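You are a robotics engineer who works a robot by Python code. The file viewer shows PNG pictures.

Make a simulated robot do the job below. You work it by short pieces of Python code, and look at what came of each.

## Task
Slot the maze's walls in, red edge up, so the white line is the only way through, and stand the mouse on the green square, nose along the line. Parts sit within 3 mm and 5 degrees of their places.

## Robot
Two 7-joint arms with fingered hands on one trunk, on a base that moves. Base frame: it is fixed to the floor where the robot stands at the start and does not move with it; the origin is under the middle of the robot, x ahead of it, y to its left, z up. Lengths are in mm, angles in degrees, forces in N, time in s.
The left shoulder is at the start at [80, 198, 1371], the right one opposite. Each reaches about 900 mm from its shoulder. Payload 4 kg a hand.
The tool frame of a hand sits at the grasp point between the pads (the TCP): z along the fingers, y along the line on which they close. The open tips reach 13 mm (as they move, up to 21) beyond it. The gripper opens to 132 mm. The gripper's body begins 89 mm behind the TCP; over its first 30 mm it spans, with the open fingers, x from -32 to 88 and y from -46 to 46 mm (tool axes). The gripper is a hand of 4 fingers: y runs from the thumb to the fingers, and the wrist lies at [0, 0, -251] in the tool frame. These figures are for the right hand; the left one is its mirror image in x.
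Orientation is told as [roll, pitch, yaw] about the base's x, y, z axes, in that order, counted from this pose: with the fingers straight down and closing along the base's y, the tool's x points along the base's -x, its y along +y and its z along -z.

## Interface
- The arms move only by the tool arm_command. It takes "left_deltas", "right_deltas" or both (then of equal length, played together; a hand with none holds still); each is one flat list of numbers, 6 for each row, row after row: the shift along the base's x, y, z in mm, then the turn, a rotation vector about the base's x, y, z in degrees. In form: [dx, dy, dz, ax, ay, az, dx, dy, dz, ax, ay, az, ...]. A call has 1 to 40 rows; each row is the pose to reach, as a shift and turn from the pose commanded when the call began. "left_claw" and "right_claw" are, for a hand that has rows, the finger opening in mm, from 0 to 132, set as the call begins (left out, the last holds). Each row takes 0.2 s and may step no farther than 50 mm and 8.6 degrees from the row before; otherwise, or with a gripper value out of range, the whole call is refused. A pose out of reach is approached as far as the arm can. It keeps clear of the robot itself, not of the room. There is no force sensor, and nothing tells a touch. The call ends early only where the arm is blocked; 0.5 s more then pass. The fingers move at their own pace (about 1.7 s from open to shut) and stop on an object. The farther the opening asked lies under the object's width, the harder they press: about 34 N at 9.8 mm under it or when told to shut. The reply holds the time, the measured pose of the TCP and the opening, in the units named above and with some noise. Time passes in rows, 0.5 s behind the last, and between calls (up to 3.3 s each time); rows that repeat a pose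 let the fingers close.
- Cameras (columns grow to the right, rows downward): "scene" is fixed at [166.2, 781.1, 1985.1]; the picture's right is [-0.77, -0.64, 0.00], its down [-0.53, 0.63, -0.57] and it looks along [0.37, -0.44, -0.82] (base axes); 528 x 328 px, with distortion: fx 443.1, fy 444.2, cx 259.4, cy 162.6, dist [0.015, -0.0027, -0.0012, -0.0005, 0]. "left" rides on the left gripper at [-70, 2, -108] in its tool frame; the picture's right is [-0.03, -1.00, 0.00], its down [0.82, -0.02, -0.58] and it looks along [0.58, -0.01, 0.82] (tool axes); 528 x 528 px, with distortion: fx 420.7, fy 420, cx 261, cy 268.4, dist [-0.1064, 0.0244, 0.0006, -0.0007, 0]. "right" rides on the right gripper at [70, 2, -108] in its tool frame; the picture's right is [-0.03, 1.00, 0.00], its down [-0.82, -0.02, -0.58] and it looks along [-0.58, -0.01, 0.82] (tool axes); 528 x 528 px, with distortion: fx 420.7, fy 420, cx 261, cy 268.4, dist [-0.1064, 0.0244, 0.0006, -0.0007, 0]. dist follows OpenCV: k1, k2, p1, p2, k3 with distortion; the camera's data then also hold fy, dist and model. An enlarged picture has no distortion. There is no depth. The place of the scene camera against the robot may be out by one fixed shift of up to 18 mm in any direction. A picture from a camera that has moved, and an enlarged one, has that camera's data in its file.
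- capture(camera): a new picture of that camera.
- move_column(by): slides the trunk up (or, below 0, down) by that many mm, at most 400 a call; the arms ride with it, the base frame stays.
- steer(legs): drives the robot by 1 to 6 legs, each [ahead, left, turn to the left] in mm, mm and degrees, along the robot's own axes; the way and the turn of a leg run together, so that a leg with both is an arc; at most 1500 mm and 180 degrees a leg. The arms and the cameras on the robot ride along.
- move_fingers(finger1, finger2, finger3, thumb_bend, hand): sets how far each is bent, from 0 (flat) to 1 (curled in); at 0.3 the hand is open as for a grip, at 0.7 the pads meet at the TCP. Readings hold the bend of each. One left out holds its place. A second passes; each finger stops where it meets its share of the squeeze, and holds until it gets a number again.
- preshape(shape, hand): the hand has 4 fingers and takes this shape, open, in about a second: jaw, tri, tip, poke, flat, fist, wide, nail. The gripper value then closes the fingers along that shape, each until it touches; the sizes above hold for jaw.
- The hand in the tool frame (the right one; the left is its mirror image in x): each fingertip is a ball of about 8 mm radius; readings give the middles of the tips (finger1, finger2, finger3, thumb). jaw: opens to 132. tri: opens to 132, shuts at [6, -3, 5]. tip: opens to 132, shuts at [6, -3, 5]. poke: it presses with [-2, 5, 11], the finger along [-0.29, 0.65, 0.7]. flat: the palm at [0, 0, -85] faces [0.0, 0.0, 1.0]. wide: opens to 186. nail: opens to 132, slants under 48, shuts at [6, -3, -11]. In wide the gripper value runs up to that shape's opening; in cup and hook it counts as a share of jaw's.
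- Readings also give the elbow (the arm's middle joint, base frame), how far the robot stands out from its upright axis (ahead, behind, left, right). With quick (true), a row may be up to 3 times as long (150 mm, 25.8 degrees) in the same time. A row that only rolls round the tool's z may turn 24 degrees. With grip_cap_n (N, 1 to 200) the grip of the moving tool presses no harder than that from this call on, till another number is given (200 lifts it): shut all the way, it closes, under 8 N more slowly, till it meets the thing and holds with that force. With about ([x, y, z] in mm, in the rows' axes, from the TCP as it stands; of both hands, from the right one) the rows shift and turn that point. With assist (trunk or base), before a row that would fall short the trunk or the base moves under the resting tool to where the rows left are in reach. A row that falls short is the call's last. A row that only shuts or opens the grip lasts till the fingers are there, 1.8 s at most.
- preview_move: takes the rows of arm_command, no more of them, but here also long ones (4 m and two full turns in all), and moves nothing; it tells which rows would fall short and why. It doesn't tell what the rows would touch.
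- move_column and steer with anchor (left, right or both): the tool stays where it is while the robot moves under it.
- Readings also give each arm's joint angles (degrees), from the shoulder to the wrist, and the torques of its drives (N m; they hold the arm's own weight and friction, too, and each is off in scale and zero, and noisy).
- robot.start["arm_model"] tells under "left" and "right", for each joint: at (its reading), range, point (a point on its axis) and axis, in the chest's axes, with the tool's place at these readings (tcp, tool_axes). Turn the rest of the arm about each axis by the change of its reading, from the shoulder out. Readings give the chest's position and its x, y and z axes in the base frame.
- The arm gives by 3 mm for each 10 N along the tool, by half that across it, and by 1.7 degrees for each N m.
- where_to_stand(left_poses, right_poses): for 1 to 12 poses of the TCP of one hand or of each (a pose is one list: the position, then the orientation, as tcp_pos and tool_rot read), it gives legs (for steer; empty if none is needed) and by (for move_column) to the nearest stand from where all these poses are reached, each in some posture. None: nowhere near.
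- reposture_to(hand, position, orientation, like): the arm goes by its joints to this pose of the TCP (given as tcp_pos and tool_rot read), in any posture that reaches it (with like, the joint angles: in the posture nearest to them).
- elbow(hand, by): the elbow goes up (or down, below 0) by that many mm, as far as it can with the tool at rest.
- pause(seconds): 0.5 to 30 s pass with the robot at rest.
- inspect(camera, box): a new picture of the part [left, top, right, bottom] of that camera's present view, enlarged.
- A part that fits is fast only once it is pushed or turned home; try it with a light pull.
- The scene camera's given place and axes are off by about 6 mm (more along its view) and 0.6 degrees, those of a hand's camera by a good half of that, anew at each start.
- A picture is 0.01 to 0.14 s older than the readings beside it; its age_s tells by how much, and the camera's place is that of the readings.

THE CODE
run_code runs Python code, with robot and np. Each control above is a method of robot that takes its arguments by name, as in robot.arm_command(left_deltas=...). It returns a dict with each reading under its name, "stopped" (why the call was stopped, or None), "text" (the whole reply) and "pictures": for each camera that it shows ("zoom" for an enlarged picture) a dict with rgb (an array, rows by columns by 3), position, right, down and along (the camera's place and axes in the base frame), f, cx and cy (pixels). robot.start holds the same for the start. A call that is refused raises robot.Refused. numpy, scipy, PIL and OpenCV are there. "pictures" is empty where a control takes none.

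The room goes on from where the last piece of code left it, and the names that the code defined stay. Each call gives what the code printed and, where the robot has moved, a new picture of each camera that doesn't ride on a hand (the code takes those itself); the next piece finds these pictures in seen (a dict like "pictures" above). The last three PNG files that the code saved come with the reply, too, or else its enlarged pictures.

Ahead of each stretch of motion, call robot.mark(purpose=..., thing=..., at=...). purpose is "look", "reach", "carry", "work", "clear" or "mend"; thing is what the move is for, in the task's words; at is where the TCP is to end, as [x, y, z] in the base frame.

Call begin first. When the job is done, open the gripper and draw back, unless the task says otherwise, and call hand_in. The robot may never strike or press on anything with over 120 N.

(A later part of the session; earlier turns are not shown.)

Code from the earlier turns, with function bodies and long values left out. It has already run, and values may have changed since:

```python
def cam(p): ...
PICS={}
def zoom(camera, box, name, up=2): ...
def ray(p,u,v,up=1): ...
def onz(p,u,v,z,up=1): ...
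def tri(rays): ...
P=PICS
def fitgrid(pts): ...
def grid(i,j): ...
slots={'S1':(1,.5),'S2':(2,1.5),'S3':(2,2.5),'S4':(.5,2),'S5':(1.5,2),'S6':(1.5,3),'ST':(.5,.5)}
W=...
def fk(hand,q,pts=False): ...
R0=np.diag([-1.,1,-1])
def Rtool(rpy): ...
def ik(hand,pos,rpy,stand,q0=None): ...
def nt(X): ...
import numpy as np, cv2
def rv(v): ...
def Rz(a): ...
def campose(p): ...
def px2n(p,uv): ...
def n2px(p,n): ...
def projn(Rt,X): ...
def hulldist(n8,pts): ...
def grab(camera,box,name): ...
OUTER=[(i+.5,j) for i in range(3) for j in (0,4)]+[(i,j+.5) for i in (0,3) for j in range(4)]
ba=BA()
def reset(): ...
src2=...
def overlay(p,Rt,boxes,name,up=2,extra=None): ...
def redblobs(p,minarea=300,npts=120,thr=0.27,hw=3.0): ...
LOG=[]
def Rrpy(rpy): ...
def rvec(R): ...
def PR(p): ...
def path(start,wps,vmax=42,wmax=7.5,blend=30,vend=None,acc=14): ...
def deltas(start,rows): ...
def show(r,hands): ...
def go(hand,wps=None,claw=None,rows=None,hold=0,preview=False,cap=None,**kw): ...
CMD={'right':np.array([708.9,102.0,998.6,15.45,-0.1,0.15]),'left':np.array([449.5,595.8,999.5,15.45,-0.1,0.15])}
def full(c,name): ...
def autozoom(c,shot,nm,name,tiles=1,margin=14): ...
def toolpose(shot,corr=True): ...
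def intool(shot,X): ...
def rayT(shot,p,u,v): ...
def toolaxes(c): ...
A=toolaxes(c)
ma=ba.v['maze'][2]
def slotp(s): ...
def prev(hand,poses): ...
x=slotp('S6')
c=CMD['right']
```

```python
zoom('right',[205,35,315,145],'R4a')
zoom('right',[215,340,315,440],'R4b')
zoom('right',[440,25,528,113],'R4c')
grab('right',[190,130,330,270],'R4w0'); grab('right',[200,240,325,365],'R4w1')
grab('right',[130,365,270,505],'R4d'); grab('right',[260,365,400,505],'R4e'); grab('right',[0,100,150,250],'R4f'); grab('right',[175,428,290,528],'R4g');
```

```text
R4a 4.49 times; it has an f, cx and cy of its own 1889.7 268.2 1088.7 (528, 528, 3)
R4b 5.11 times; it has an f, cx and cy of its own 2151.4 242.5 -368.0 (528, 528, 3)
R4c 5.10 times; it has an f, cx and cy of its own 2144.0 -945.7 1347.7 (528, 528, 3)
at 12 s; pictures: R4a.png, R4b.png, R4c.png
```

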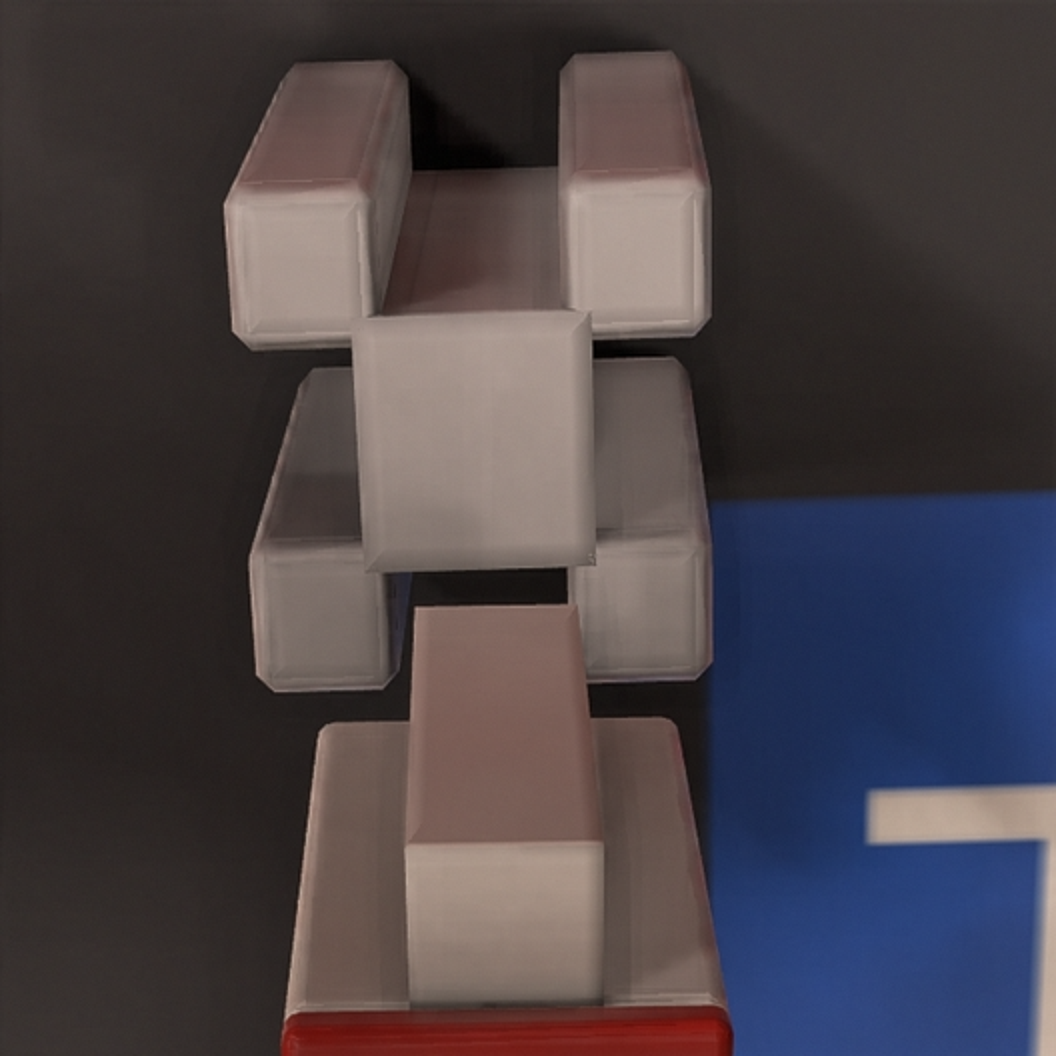

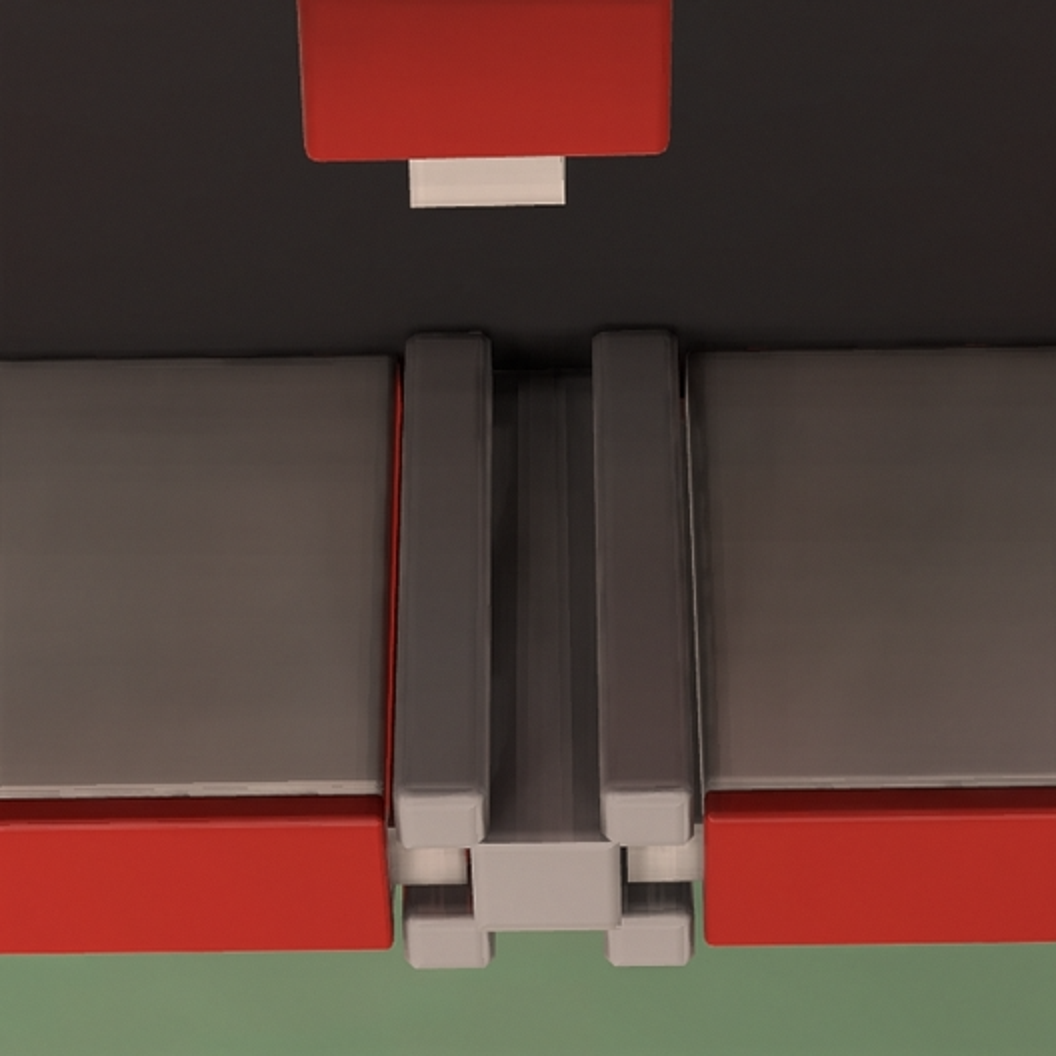

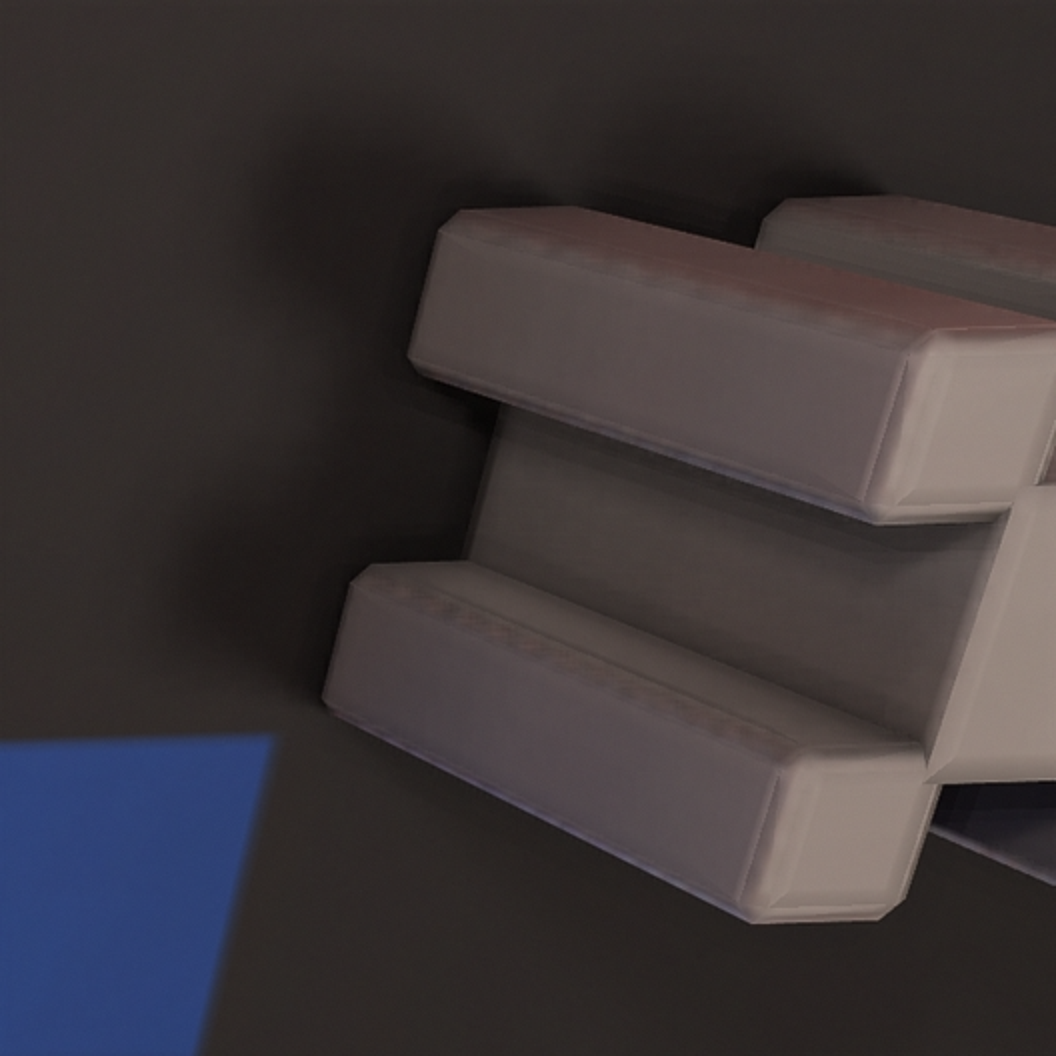

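```python
src5=r'''
class BA2(BA):
    def pt3(s,nm,key,v=None):
        v=v or s.v
        if key[0]=='post':
            return s.gridp(*nm,v)+Rz(v['maze'][2])@np.array([key[1]*v['post'][0],key[2]*v['post'][0],v['post'][1]])
        R,t=s.pose(nm,v); xl,tw,zt,zb,bl,bw,H=v['wg']; k,sx,sy=key
        q={'tt':(sx*xl,sy*tw/2,-zt),'tb':(sx*xl,sy*tw/2,-zb),'bb':(sx*bl,sy*bw/2,-H)}[k]
        return t+R@np.array(q)
    def res(s,o,v=None,cams=None):
        if len(o)==4: return BA.res(s,o,v,cams)
        shot,nm,pts,f,keys=o
        n,d=projn(s.cam(shot,v),[s.pt3(nm,k,v) for k in keys])
        return np.repeat((n-pts).ravel(),4),d.mean()
    def addpts(s,shot,p,nm,L,up=2):
        uv=(np.array([l[1] for l in L],float)+.5)/up-.5
        s.obs.append((shot,nm,px2n(p,uv),p['f'],[l[0] for l in L]))
'''
src2b=src2.replace("['maze','dimo']","['maze','dimo','post']").replace("[nm,'ztop','dim']","[nm,'ztop','dim','wg']"); exec(src2b); exec(src5); ba.__class__=BA2
ba.add('post',[4,0],[.5,2]); ba.add('wg',[40.3,5,2,27,36.4,12,30],[1,.5,2,3,.3,.3,1])
def core(nm,shot,pic,pts):  # near-left, near-right, far-right, far-left in a picture that looks along +n
    ba.addpts(shot,P[pic],nm,[(('post',a,b),q) for (a,b),q in zip([(-1,-1),(-1,1),(1,1),(1,-1)],pts)])
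ba.addpts('R0',P['rw2'],'B',[(('tt',-1,-1),(441,390)),(('tt',-1,1),(491,385)),(('tb',-1,-1),(413,177)),(('tb',-1,1),(459,171)),(('bb',-1,-1),(391,184)),(('bb',-1,1),(494,167))])
ba.addpts('R1',P['r1b'],'B',[(('tt',-1,-1),(177,161)),(('tt',-1,1),(237,158)),(('tb',-1,-1),(308,85)),(('tb',-1,1),(360,82)),(('tt',1,-1),(461,1006)),(('tt',1,1),(513,1004)),(('bb',-1,1),(418,121)),(('bb',1,1),(634,836))])
ba.addpts('R1',P['r1d'],'D',[(('tt',-1,-1),(96,482)),(('tt',-1,1),(128,445)),(('tb',-1,1),(208,232)),(('tt',1,-1),(927,927)),(('tt',1,1),(961,891)),(('bb',-1,1),(279,210)),(('bb',1,1),(978,607))])
core((0,4),'R1','r1a',[(472,513),(598,513),(578,636),(449,638)])
ba.shot('R4','right',P['R4'])
Rt,tp=toolpose('R4'); hp=tp+Rt@np.array([1,-.5,-6]); ba.add('H4',[*hp,0,0,15],[10,10,10,3,3,5])
core((2,3),'R4','R4a',[(353,318),(593,311),(595,565),(365,572)]); core((0,3),'R4','R4b',[(472,845),(620,843),(621,928),(475,931)])
ba.addpts('R4',P['R4a'],'H4',[(('tt',-1,-1),(405,845)),(('tt',-1,1),(603,841)),(('tb',-1,-1),(415,607)),(('tb',-1,1),(576,603)),(('bb',-1,-1),(319,724)),(('bb',-1,1),(678,717))])
ba.addpts('R4',P['R4b'],'H4',[(('tt',1,-1),(411,207)),(('tt',1,1),(565,204))])
ba.solve(free=['n_R4','H4'],fs=30)
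for n in ['R4w0','R4w1']: print(ba.addpic('R4',P[n],['H4'],minarea=3000,tol=2))
for n in ['R4b','R4d','R4e','R4f','R4g']: print(ba.addpic('R4',P[n],OUTER+['E'],minarea=2000,tol=3))
ba.solve(fs=15); ba.solve(fs=4); ba.solve(fs=1.5); ba.report(shots=['R4','R2','R1','R0'])
def offset(H,s):
    R,t=ba.pose(H); Rs,ts=ba.pose(slots[s])
    if R[:,0]@Rs[:,0]<0: Rs=Rs@Rz(180)
    for sx in(-1,1): print('tongue bottom',sx,Rs.T@(t+R@np.array([sx*38.3,0,-30])-ts)-[sx*38.3,0,0])
    print('top centre',Rs.T@(t-ts),'rot',rvec(Rs.T@R)); return Rs,ts
offset('H4','S6'); print('in tool',intool('R4',ba.pose('H4')[1]))
```

```text
1
1
1
0
1
1
2
cam_scene [ -9.42  -7.47 -12.44  -0.38   0.01   0.17] +- [1.84 1.74 1.7  0.04 0.06 0.07]
cam_right [-0.75 -0.82  1.18 -0.25 -0.16 -0.33] +- [1.5  1.7  1.72 0.06 0.07 0.08]
cam_left [ 3.45  1.33  0.15 -0.36 -0.33 -0.16] +- [1.53 1.59 1.65 0.12 0.12 0.12]
maze [537.36 349.64  15.38 825.21  89.99] +- [1.51 1.5  0.08 1.74 0.02]
dim [72.67 11.85  1.26] +- [0.08 0.02 0.03]
ztop [813.09] +- [1.74]
A [ 700.05 -161.8    34.02] +- [1.83 1.64 0.17]
B [789.88 -34.06  16.3 ] +- [1.75 1.63 0.08]
C [989.36 -35.52  21.33] +- [1.82 1.76 0.11]
D [947.13  70.27  64.97] +- [1.71 1.71 0.1 ]
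E [846.11 308.9  106.99] +- [1.55 1.63 0.13]
F [767.51 444.72  75.63] +- [1.52 1.87 0.38]
n_R0 [-0.53 -0.07 -0.12  0.03  0.01  0.  ] +- [0.43 0.43 0.42 0.06 0.06 0.05]
n_R1 [ 0.09 -0.28 -0.34 -0.04  0.01 -0.07] +- [0.29 0.32 0.31 0.05 0.06 0.05]
n_L1 [-0.   -0.15  0.03  0.02  0.04 -0.01] +- [0.49 0.49 0.49 0.1  0.1  0.1 ]
dimo [72.36 11.51  1.64] +- [0.04 0.02 0.04]
n_R2 [ 0.89 -0.24 -0.31 -0.04 -0.08 -0.03] +- [0.34 0.34 0.31 0.06 0.06 0.05]
post [3.97 0.12] +- [0.02 0.05]
wg [40.49  5.15  1.78 28.42 36.22 11.88 31.34] +- [0.05 0.04 0.05 0.12 0.06 0.07 0.1 ]
n_R4 [-0.47  0.72  0.71  0.03  0.02  0.11] +- [0.38 0.33 0.3  0.06 0.06 0.05]
H4 [558.89 262.87 865.53  -1.24  -0.56  14.35] +- [1.56 1.5  1.74 0.06 0.07 0.09]
R0 A:0.1 B:0.5 C:0.6 D:0.1 B:0.4 B:0.7
R1 (0, 3.5):1.1 (0.5, 4):0.3 B:0.3 D:0.2 E:0.1 (0, 3.5):0.3 (0.5, 4):0.4 C:2.6 B:0.6 D:0.2 (0, 4):1.3
R2 B:0.1 B:0.1 C:0.4 D:0.3
R4 (2, 3):0.2 (0, 3):0.4 H4:0.3 H4:0.2 H4:0.2 H4:0.2 (0, 2.5):0.2 (0, 2.5):0.1 (1.5, 4):0.3 E:0.7 (0, 3.5):0.0
tongue bottom -1 [-1.96  0.66  9.95]
tongue bottom 1 [-1.97 -0.71 10.7 ]
top centre [-2.25  0.62 40.31] rot [-1.24 -0.55 -1.03]
in tool [ 0.75 -1.23 -8.64]
at 12 s; pictures: none, as the robot has not moved
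```

```python
def topose(R,pos,yaw0):
    x=R[:,0]; yaw=np.degrees(np.arctan2(x[1],x[0])); yaw+=360*round((yaw0-yaw)/360)
    for _ in range(3):
        e=rvec(R@Rz(-yaw)); yaw+=e[2]
    e=rvec(R@Rz(-yaw)); return np.r_[pos,yaw,e[0],e[1]]
def aim(hand,shot,H,s,height,gain=1.):
    R,t=ba.pose(H); Rs,ts=ba.pose(slots[s])
    if R[:,0]@Rs[:,0]<0: Rs=Rs@Rz(180)
    dR=rv(gain*rvec(Rs@R.T)); Rt,tp=toolpose(shot)
    foot=t+R@np.array([0,0,-30.]); goal=ts+np.array([0,0,height-30.])
    d=goal+dR@(tp-foot)-tp
    c=CMD[hand]; print('shift',d,'turn',rvec(dR)); return topose(dR@PR(c),c[:3]+d,c[3])
c=aim('right','R4','H4','S6',31.3+2.0)
r=go('right',[c],vend=3,acc=4)
p=full('right','R5')
def wallviews(c,sh):
    zoom(c,[205,35,315,145],sh+'a'); zoom(c,[215,340,315,440],sh+'b')
    grab(c,[190,130,330,270],sh+'w0'); grab(c,[200,240,325,365],sh+'w1')
wallviews('right','R5')
```

```text
shift [ 2.18  0.16 -6.99] turn [1.05 0.86 1.03]
t 12.7 stopped None chest [319.8, 110.8, 1373.0]
right tcp [561.4, 265.2, 848.4] [1.4, 0.4, 16.0] gap 10.6 
  cmd [563.95 265.8  849.01  16.22   1.04   0.87] q [-54.7, -18.7, 37.2, 84.7, 135.2, 128.4, 98.3] 
  tq [0.8, 7.82, 9.93, 6.44, 0.17, -0.1, -0.06] tips [[18.5, 10.0, 4.2], [-17.3, 10.0, 3.7], [-17.6, -11.1, 3.1], [18.0, -11.0, 4.8]]
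R5 cam [494.1 245.5 956.1] [-0.25  0.97  0.02] [ 0.55  0.16 -0.82]
R5a 4.49 times; it has an f, cx and cy of its own 1889.7 268.2 1088.7 (528, 528, 3)
R5b 5.11 times; it has an f, cx and cy of its own 2151.4 242.5 -368.0 (528, 528, 3)
at 13 s; pictures: scene, R5.png, R5a.png, R5b.png
```

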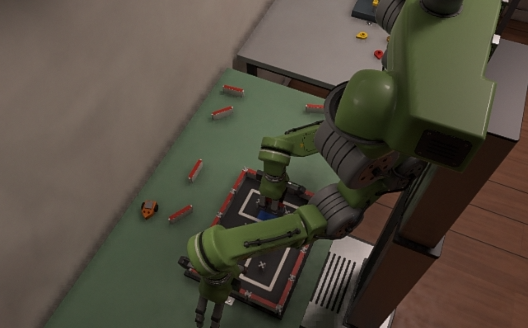

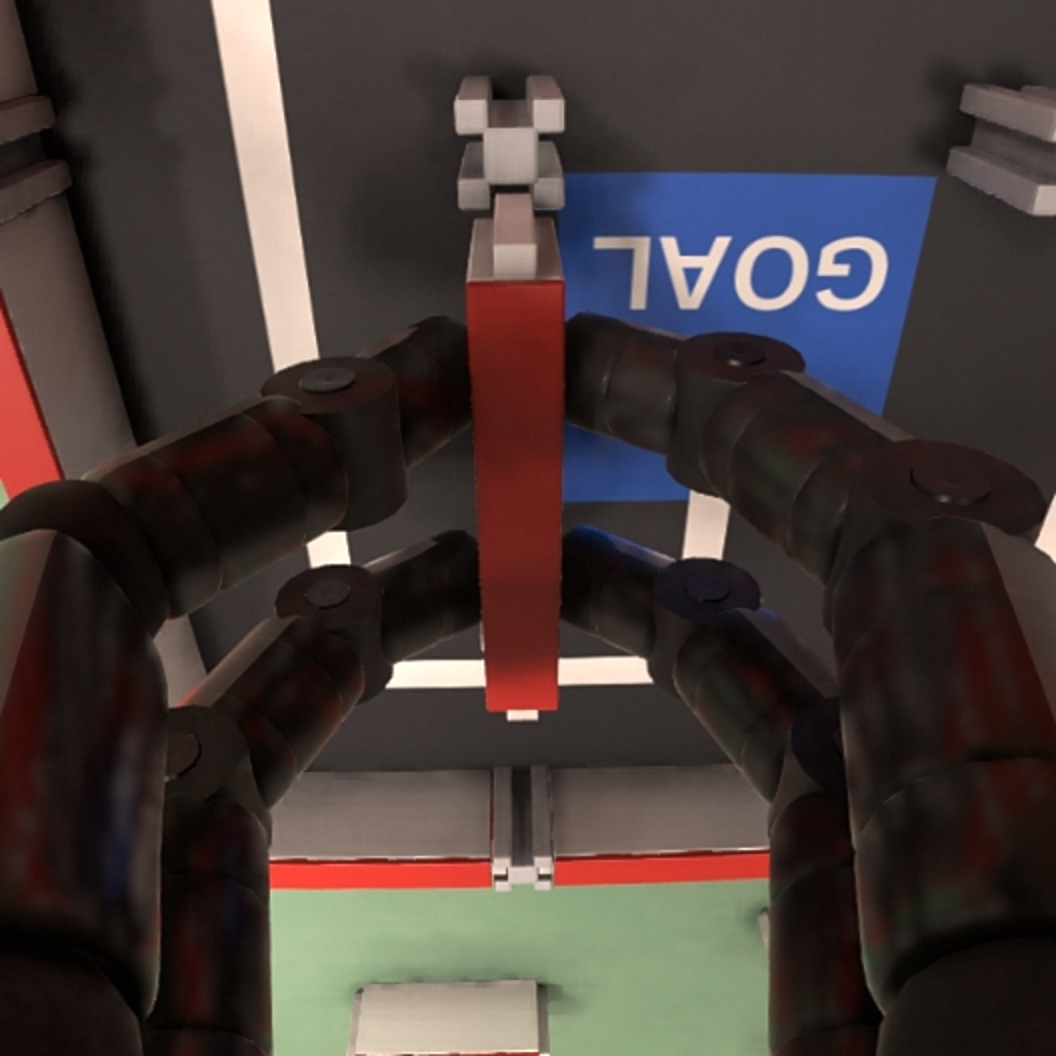

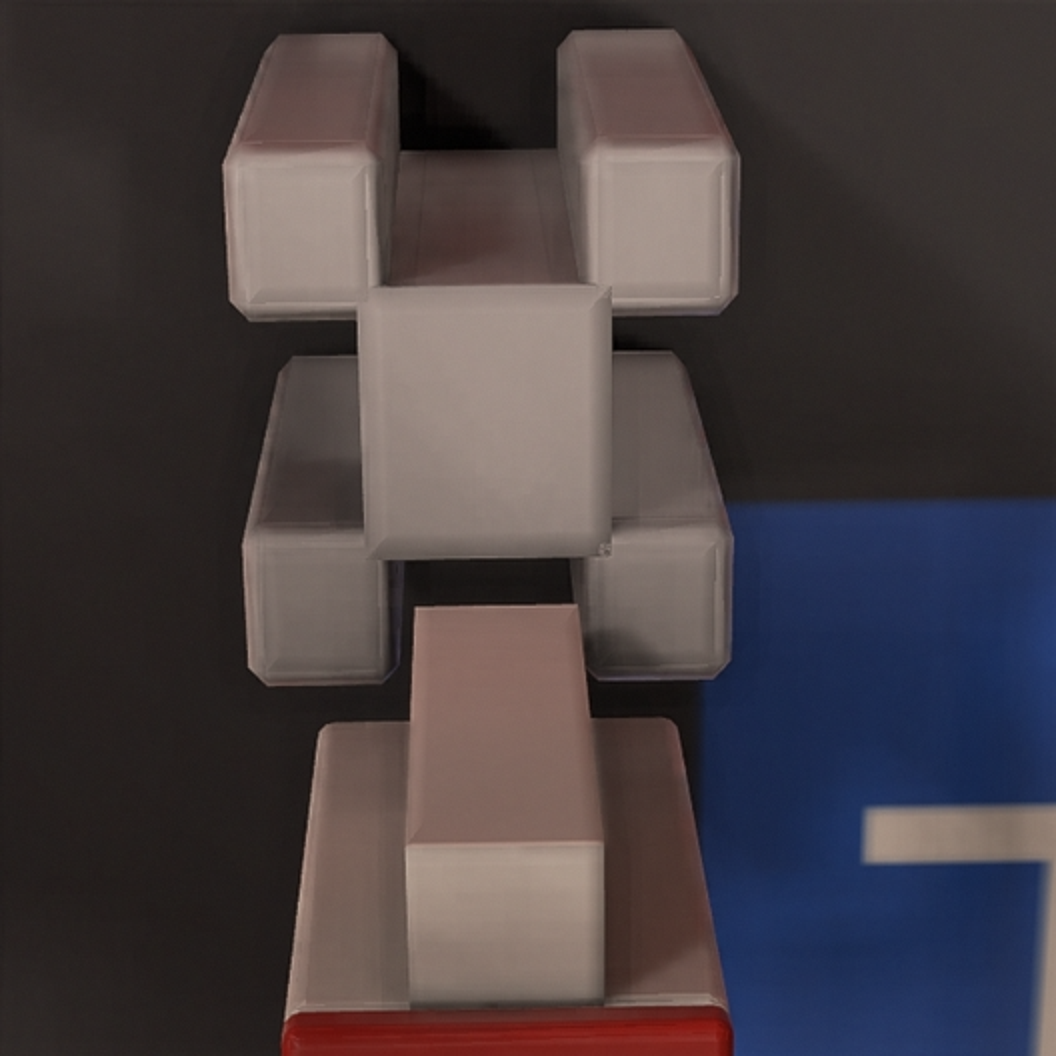

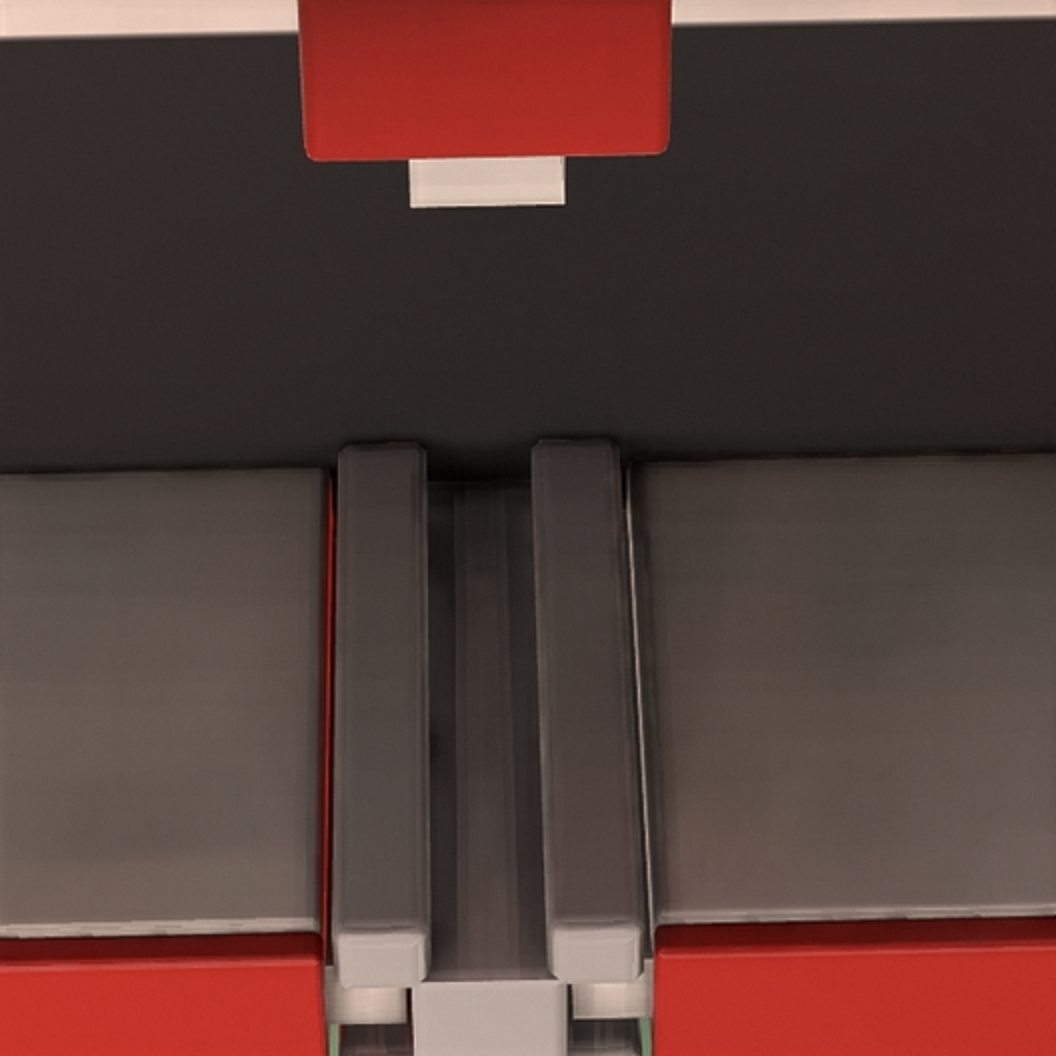

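```python
def carry(Hold,shold,Hnew,shnew):
    R,t=ba.pose(Hold); R1,t1=ba.cam(shold); R2,t2=ba.cam(shnew)
    Rn=R2@R1.T@R; tn=R2@R1.T@(t-t1)+t2
    yaw=np.degrees(np.arctan2(Rn[1,0],Rn[0,0])); e=rvec(Rz(-yaw)@Rn)
    ba.add(Hnew,[*tn,e[0],e[1],yaw],[10,10,10,3,3,5])
def outerviews(c,sh,names=OUTER):
    p=PICS[sh]; Rt=ba.cam(sh); k=0; red=redblobs(p,minarea=120,npts=60)
    seen_=[]
    for pts,cen in red:
        es=[(np.abs(hulldist(n8,pts)).mean()*d.mean(),nm) for nm in names for n8,d in [projn(Rt,ba.box(nm))] if d.min()>20]
        if not es: continue
        e,nm=min(es,key=lambda x:x[0])
        if e>3.5: continue
        u=n2px(p,pts); lo=u.min(0)-12; hi=u.max(0)+12; cc=(lo+hi)/2; h=min(max((hi-lo).max()/2,44),100); cc=np.clip(cc,h,528-h)
        z=grab(c,[cc[0]-h,cc[1]-h,cc[0]+h,cc[1]+h],f'{sh}o{k}'); k+=1
        n=ba.addpic(sh,z,[nm],minarea=1500,tol=3.5); seen_.append((nm,n))
    print(seen_)
ba.shot('R5','right',P['R5']); carry('H4','R4','H5','R5')
for o in list(ba.obs):
    if o[0]=='R4' and o[1]=='H4': ba.obs.append(('R5','H5')+o[2:])
core((2,3),'R5','R5a',[(358,288),(612,285),(612,556),(368,561)])
ba.addpts('R5',P['R5b'],(0,3),[(('post',-1,-1),(412,984)),(('post',-1,1),(567,982))])
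outerviews('right','R5')
for fs in(15,4,1.5): ba.solve(free=['n_R5','H5'],fs=fs)
ba.report(keys=['n_R5','H5'],shots=['R5']); offset('H5','S6'); print(toolpose('R5')[1]-CMD['right'][:3])
```

```text
[((0, 3.5), 0), ((0, 2.5), 1), ((1.5, 4), 1)]
n_R5 [ 1.26 -0.41  1.59 -0.06 -0.    0.08] +- [0.09 0.09 0.11 0.04 0.05 0.02]
H5 [561.25 263.07 857.62   0.07   0.07  15.47] +- [0.04 0.04 0.09 0.07 0.06 0.03]
R5 H5:0.3 H5:0.2 H5:0.2 H5:0.2 (2, 3):0.2 (0, 3):0.6 (0, 2.5):0.2 (1.5, 4):0.1
tongue bottom -1 [0.04 0.17 2.45]
tongue bottom 1 [0.04 0.29 2.35]
top centre [ 0.08  0.19 32.4 ] rot [0.07 0.07 0.09]
[-2.46 -1.18 -0.  ]
at 13 s; pictures: 089_zoom.png, 090_zoom.png, 091_zoom.png
```

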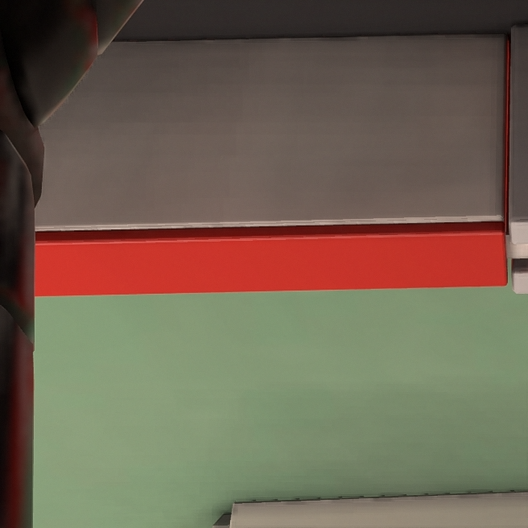

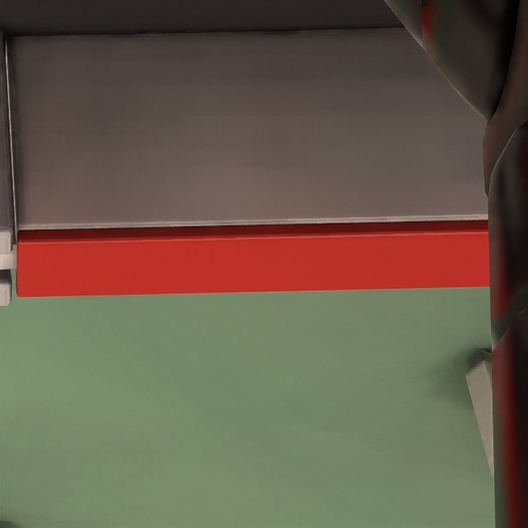

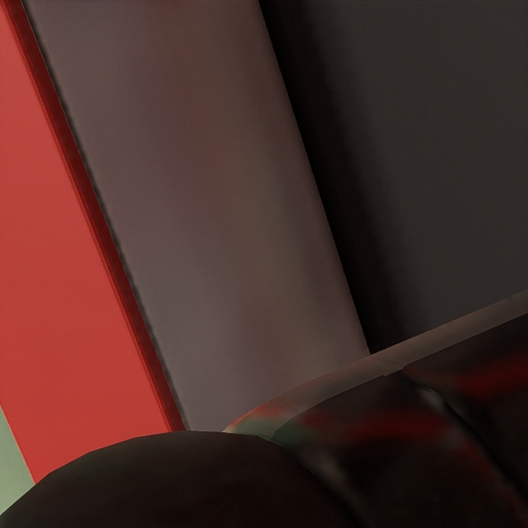

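```python
c=aim('right','R5','H5','S6',0.0); c0=CMD['right'].copy()
rows=[]
for dz in (2,5,10,17,24,29,32,34):
    q=c.copy(); q[2]=c0[2]-dz; rows.append(q)
robot.mark(purpose='carry',thing='first wall',at=[float(x) for x in rows[-1][:3]])
r=go('right',rows=rows)
p=full('right','R6'); wallviews('right','R6')
```

```text
shift [ -0.01  -0.21 -32.4 ] turn [-0.05 -0.09 -0.09]
t 14.5 stopped None chest [319.7, 110.8, 1373.0]
right tcp [561.6, 264.6, 816.8] [1.4, 0.4, 16.0] gap 10.8 
  cmd [563.94 265.59 815.01  16.14   0.99   0.78] q [-54.6, -16.6, 32.0, 83.0, 139.9, 120.6, 102.9] 
  tq [0.62, 6.68, 10.02, 6.83, -0.23, -0.45, -0.05] tips [[18.5, 10.0, 4.2], [-17.3, 10.0, 3.7], [-17.6, -11.1, 3.1], [18.8, -10.7, 4.3]]
R6 cam [495.2 244.4 925.2] [-0.25  0.97  0.02] [ 0.55  0.16 -0.82]
R6a 4.49 times; it has an f, cx and cy of its own 1889.7 268.2 1088.7 (528, 528, 3)
R6b 5.11 times; it has an f, cx and cy of its own 2151.4 242.5 -368.0 (528, 528, 3)
at 15 s; pictures: scene, R6.png, R6a.png, R6b.png
```

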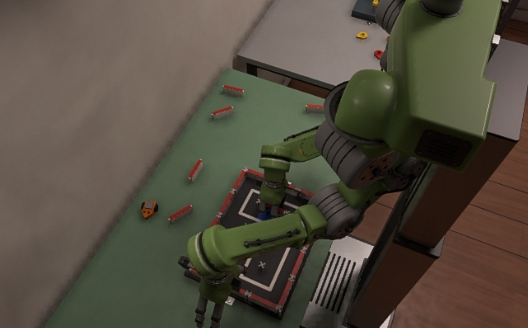

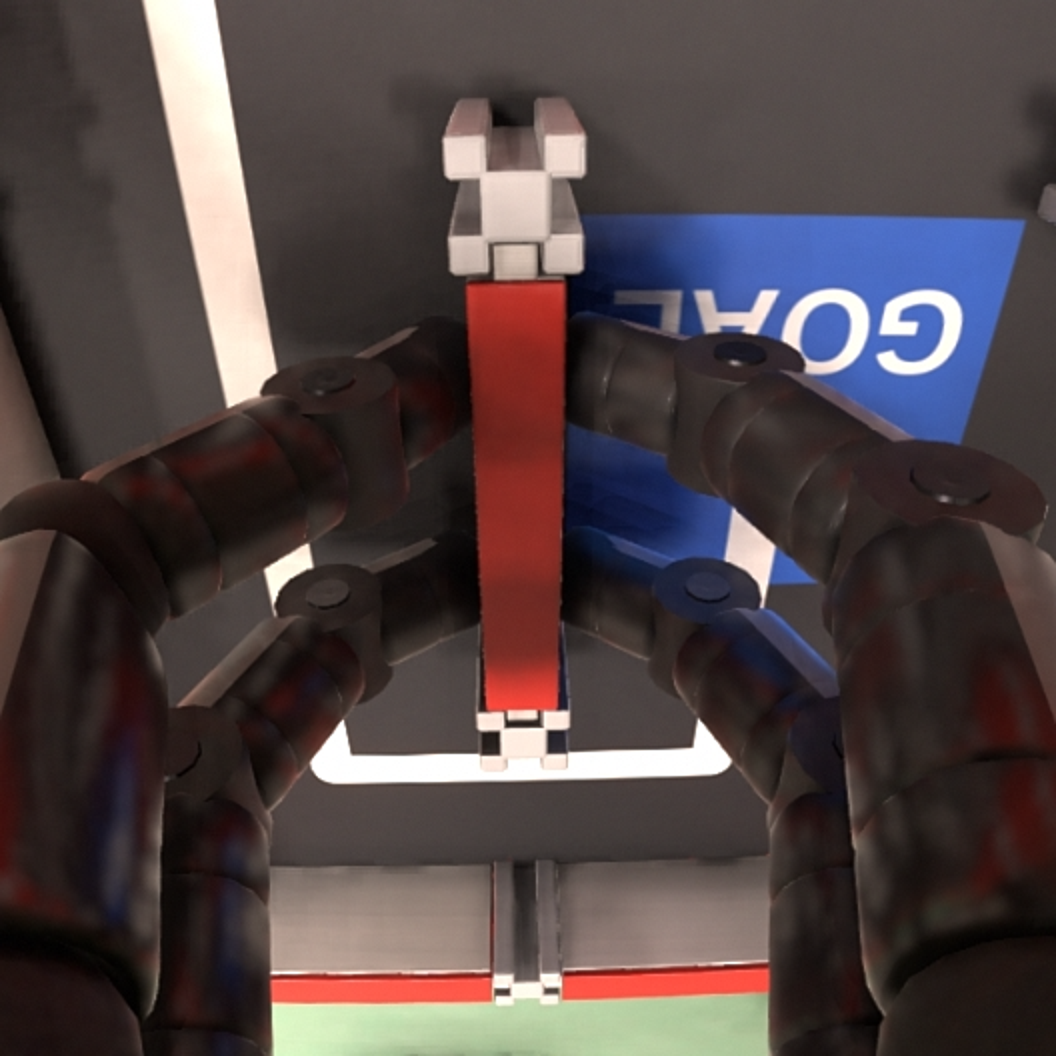

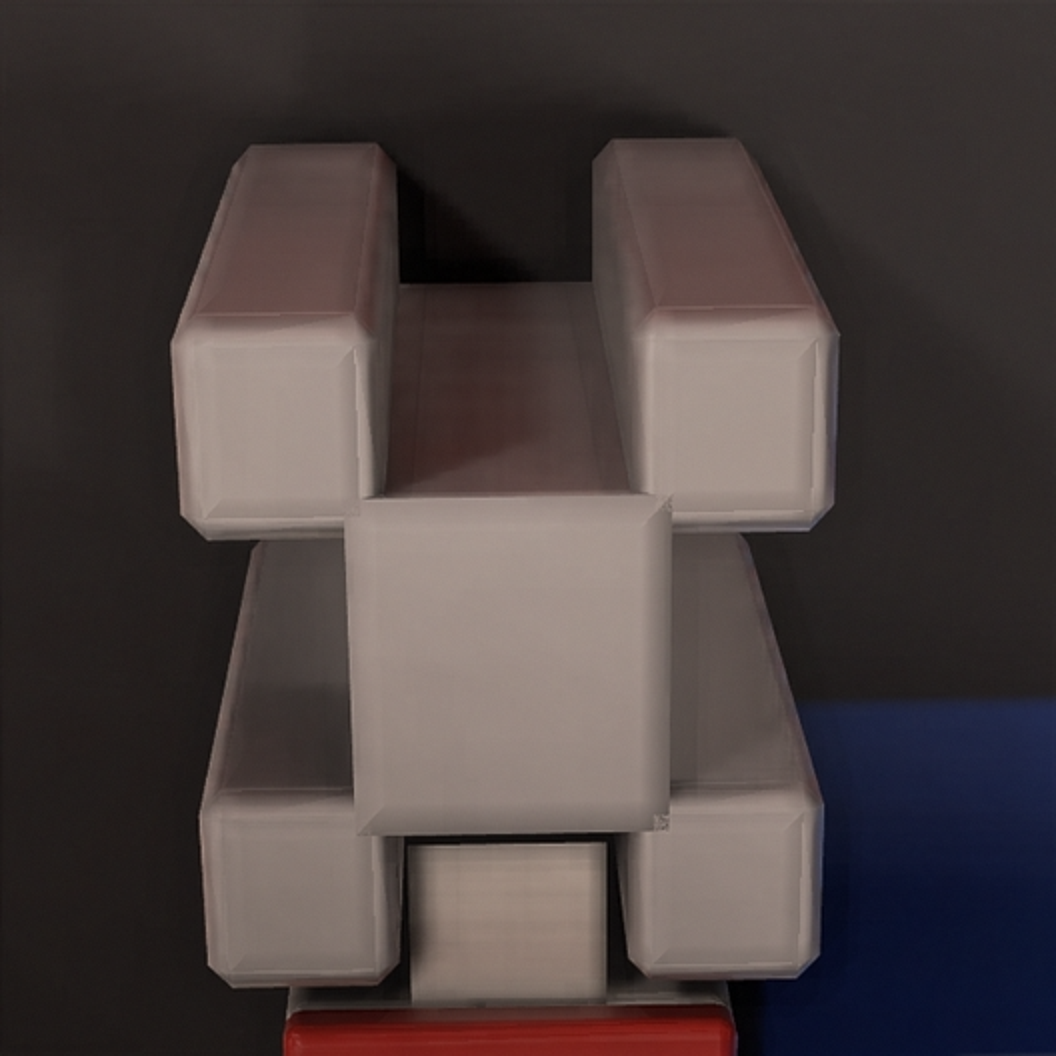

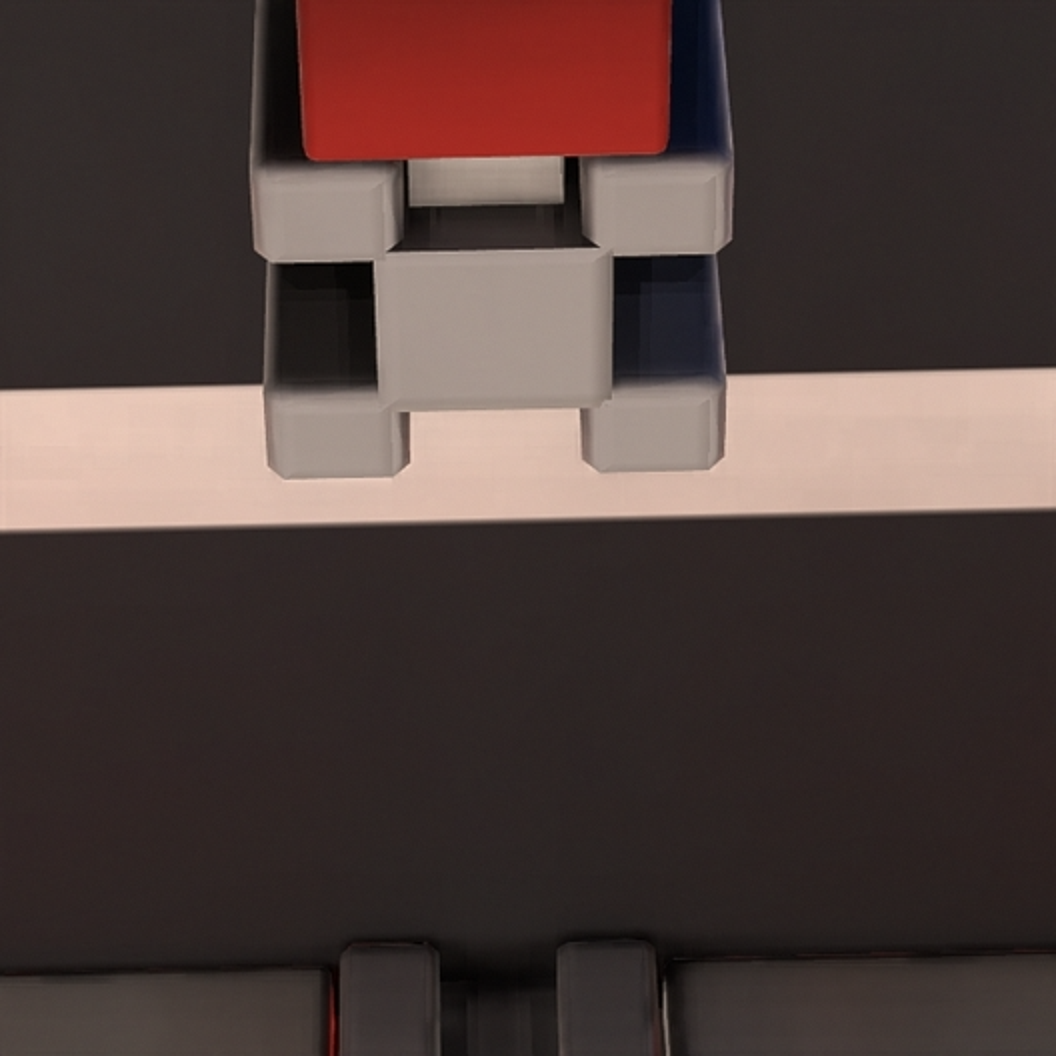

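```python
ba.shot('R6','right',P['R6'],sig=(1,1,1,.1,.1,.1)); carry('H5','R5','H6','R6')
core((2,3),'R6','R6a',[(345,500),(671,497),(669,830),(357,836)]); core((1,3),'R6','R6b',[(374,254),(612,248),(612,403),(380,410)])
ba.addpts('R6',P['R6a'],'H6',[(('tt',-1,-1),(408,845)),(('tt',-1,1),(606,841))]); ba.addpts('R6',P['R6b'],'H6',[(('tt',1,-1),(409,207)),(('tt',1,1),(563,204))])
for n in ['R6w0','R6w1']: print(ba.addpic('R6',P[n],['H6'],minarea=3000,tol=2))
outerviews('right','R6')
for fs in(15,4,1.5): ba.solve(free=['n_R6','H6'],fs=fs)
for k in ba.pr:
    if k.startswith('n_'): ba.pr[k]=(np.zeros(6),np.array([.8,.8,.8,.1,.1,.1]))
ba.solve(fs=1.5)
ba.report(keys=['cam_right','maze','dim','dimo','post','wg','ztop','n_R6','H6'],shots=['R6']); offset('H6','S6')
for sh,c in (('R2',LOG[0][1]),('R4',LOG[3][1]),('R5',LOG[4][1]),('R6',LOG[5][1])): print(sh,toolpose(sh)[1]-c[:3])
print('in tool',intool('R5',ba.pose('H5')[1]),intool('R6',ba.pose('H6')[1]))
# floor level from the foot of the far outer wall and of the near post
for nm,(u,v),pic,xoff in [((0,3),(300,969),'R6b',-6),((0,3),(800,960),'R6b',-6),((2,3),(495,283),'R6a',-4)]:
    R,t=ba.cam('R6'); d=R@np.r_[px2n(P[pic],[(u+.5)/2-.5,(v+.5)/2-.5])[0],1]; n_=Rz(ba.v['maze'][2])[:,0]
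    s_=((ba.gridp(*nm)-t)@n_+xoff)/(d@n_); print('floor z',(t+s_*d)[2])
```

```text
1
1
[((0, 3.5), 0), ((0, 2.5), 1)]
cam_right [-0.23 -0.21  1.24 -0.21 -0.09 -0.37] +- [1.58 1.69 1.7  0.05 0.07 0.09]
maze [537.24 350.42  15.43 825.04  90.  ] +- [1.57 1.59 0.1  1.71 0.02]
dim [72.69 11.87  1.23] +- [0.09 0.02 0.03]
dimo [72.37 11.5   1.68] +- [0.04 0.02 0.03]
post [3.98 0.15] +- [0.01 0.04]
wg [40.5   5.15  1.74 28.42 36.23 11.88 31.35] +- [0.05 0.02 0.03 0.11 0.05 0.05 0.1 ]
ztop [812.89] +- [1.71]
n_R6 [-0.06  0.38 -0.03  0.07  0.03  0.  ] +- [0.4  0.37 0.37 0.06 0.06 0.05]
H6 [561.36 263.51 825.39   0.29   0.11  15.43] +- [1.61 1.59 1.72 0.5  0.13 0.1 ]
R6 (2, 3):0.3 (1, 3):0.5 H6:0.6 H6:0.2 H6:0.2 H6:0.3 (0, 2.5):0.1
tongue bottom -1 [  0.06  -0.04 -29.57]
tongue bottom 1 [  0.06  -0.05 -29.72]
top centre [ 0.11 -0.2   0.36] rot [ 0.29  0.11 -0.01]
R2 [-0.73 -1.3  -0.1 ]
R4 [-2.8  -1.34  0.44]
R5 [-2.77 -1.15 -0.38]
R6 [-2.62 -1.28  1.51]
in tool [ 0.22 -0.57 -8.82] [ 0.27 -0.57 -8.89]
floor z 793.5733579537036
floor z 793.6868111899327
floor z 792.882848181181
at 15 s; pictures: 099_zoom.png, 100_zoom.png
```

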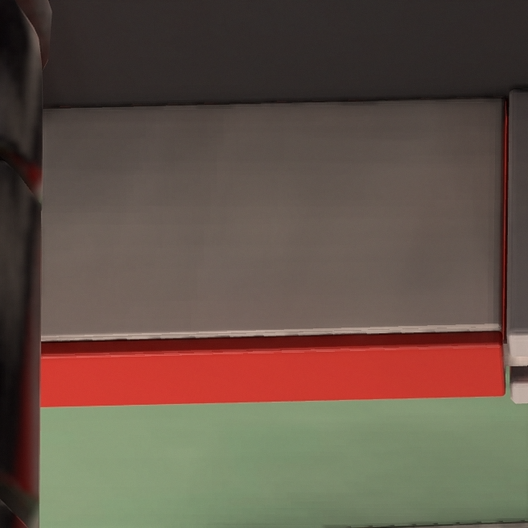

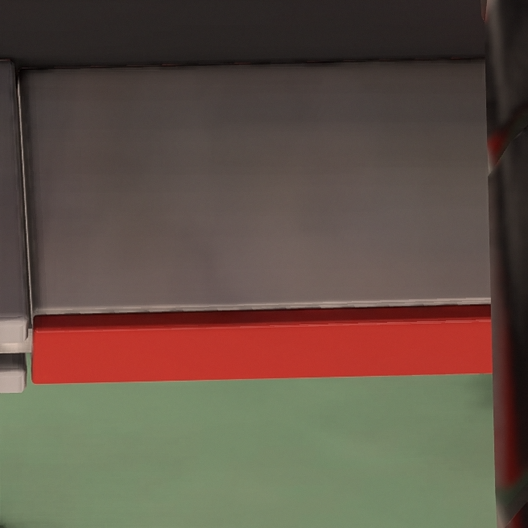

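```python
def bray(sh,p,u,v,up=2):
    R,t=ba.cam(sh); return t,R@np.r_[px2n(p,[(u+.5)/up-.5,(v+.5)/up-.5])[0],1]
def bz(sh,p,u,v,z,up=2):
    o,d=bray(sh,p,u,v,up); return o+d*(z-o[2])/d[2]
zt=ba.v['ztop'][0]-31.3
print([nt(bz('R2',P['R2'],u,v,zt)) for u,v in[(300,966),(750,967)]],[nt(bz('R1',P['right1'],u,v,zt)) for u,v in[(200,758),(900,750)]])
print({k:nt(ba.pose(k)[1]) for k in W})
OFF={'right':np.array([-0.7,-1.3,0])}
w=ba.v['C']; c=CMD['right']
tg=[w[0]+.7,w[1]+1.3,ba.v['ztop'][0]+30,w[2]]
wp=[[c[0],c[1],875,c[3]],[tg[0],tg[1],875,tg[3]],tg]
go('right',wp,preview=True)
prev('right',[[tg[0],tg[1],875,tg[3]],[tg[0],tg[1],805,tg[3]]])
print(ik('right',[tg[0],tg[1],805],[0,0,21],(320,111,15.45,1372),q0=[11,20,20,40,140,110,30]))
```

```text
[array([1028.39, -341.59,  781.59]), array([1029.59, -151.63,  781.59])] [array([1027.61, -294.44,  781.59]), array([1028.91,  121.7 ,  781.59])]
{'A': array([ 631.3 , -343.43,  812.89]), 'B': array([ 752.16, -244.36,  812.89]), 'C': array([ 943.86, -299.15,  812.89]), 'D': array([ 931.59, -185.94,  812.89]), 'E': array([898.26,  71.07, 812.89]), 'F': array([858.9 , 222.98, 812.89])}
18 rows every row is in reach
right fingertips at the last pose, as now bent (base frame): [[968.0, -32.0, 839.0], [1002.0, -19.0, 839.0], [1010.0, -38.0, 840.0], [975.0, -52.0, 839.0]]
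right [990. -33. 805.  21.   0.   0.] every row is in reach
(array([ 12.72,  37.62,   9.07,  32.18, 151.58,  94.44,  43.34]), np.float64(0.00014695231610574826))
at 15 s; pictures: scene
```

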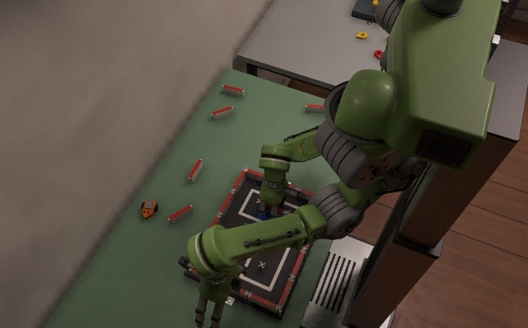

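```python
def by(sh,p,u,v,y,up=2):
    o,d=bray(sh,p,u,v,up); return o+d*(y-o[1])/d[1]
T0=np.array([373,-111,999])
for nm,(u,v) in dict(box1=(580,271),box2=(594,236),wrist=(651,106),wrist2=(636,200),palm=(584,310),cam=(750,338)).items():
    print(nm,[by('sc',P['rb2'],u,v,T0[1]+dy)-T0 for dy in(-15,0,15)])
zoom('scene',[235,20,335,140],'hh',up=2)
```

```text
box1 [array([ 54.52, -15.  ,  85.98]), array([ 50.34,   0.  , 100.97]), array([ 46.15,  15.  , 115.97])]
box2 [array([ 53.81, -15.  , 124.02]), array([ 49.63,   0.  , 138.39]), array([ 45.46,  15.  , 152.77])]
wrist [array([ 48.23, -15.  , 251.68]), array([ 44.15,   0.  , 263.96]), array([ 40.07,  15.  , 276.24])]
wrist2 [array([ 34.4 , -15.  , 172.82]), array([ 30.55,   0.  , 186.4 ]), array([ 26.69,  15.  , 199.97])]
palm [array([ 40.89, -15.  ,  51.46]), array([36.93,  0.  , 67.02]), array([32.97, 15.  , 82.59])]
cam [array([-79.15, -15.  , 106.62]), array([-81.14,  -0.  , 121.28]), array([-83.14,  15.  , 135.94])]
hh 2.75 times; it has an f, cx and cy of its own 1219.7 193.6 390.3 (328, 528, 3)
at 15 s; pictures: hh.png
```

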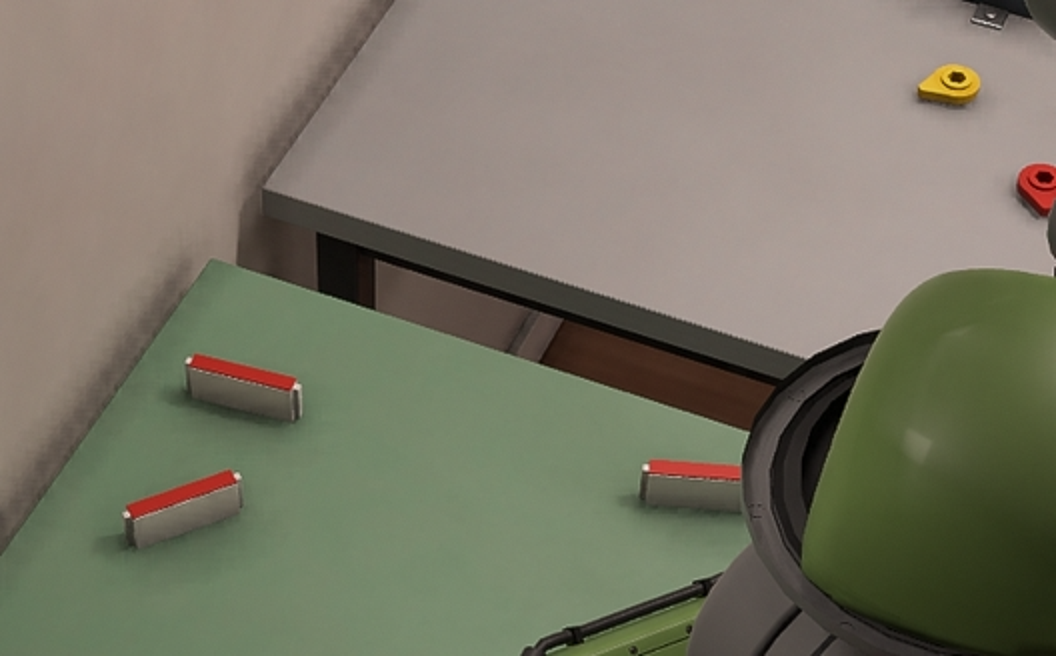

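```python
robot.mark(purpose='clear',thing='first wall',at=[float(c[0]),float(c[1]),875.])
c1=CMD['right'].copy(); c1[2]+=1.5
r=go('right',rows=[c1],claw=38,hold=1)
robot.mark(purpose='reach',thing='second wall',at=[float(tg[0]),float(tg[1]),806.])
r=go('right',wp,blend=35)
p=full('right','R7')
```

```text
t 15.4 stopped None chest [319.9, 111.0, 1372.9]
right tcp [562.1, 264.1, 816.6] [1.4, 0.4, 16.0] gap 19.7 
  cmd [563.94 265.59 816.51  16.14   0.99   0.78] q [-54.5, -16.8, 32.1, 83.1, 139.8, 120.8, 102.7] 
  tq [0.53, 7.36, 9.42, 6.35, 0.07, -0.05, 0.01] tips [[18.0, 14.3, 4.4], [-18.5, 13.8, 4.0], [-17.8, -15.1, 3.7], [18.2, -14.9, 3.3]]
t 19.6 stopped None chest [322.3, 109.7, 1373.7]
right tcp [988.5, -35.7, 843.0] [0.1, -0.1, 21.1] gap 38.3 
  cmd [990.24 -33.01 842.89  21.43   0.     0.  ] q [12.9, 30.3, 18.8, 38.5, 146.7, 105.8, 38.0] 
  tq [0.38, 16.31, 12.77, 6.37, 0.07, -0.13, -0.01] tips [[18.1, 26.9, 5.6], [-17.7, 27.6, 5.3], [-18.1, -27.6, 4.8], [17.8, -25.8, 5.1]]
R7 cam [923.1 -59.1 949.8] [-0.33  0.94  0.  ] [ 0.54  0.2  -0.82]
at 20 s; pictures: scene, R7.png
```

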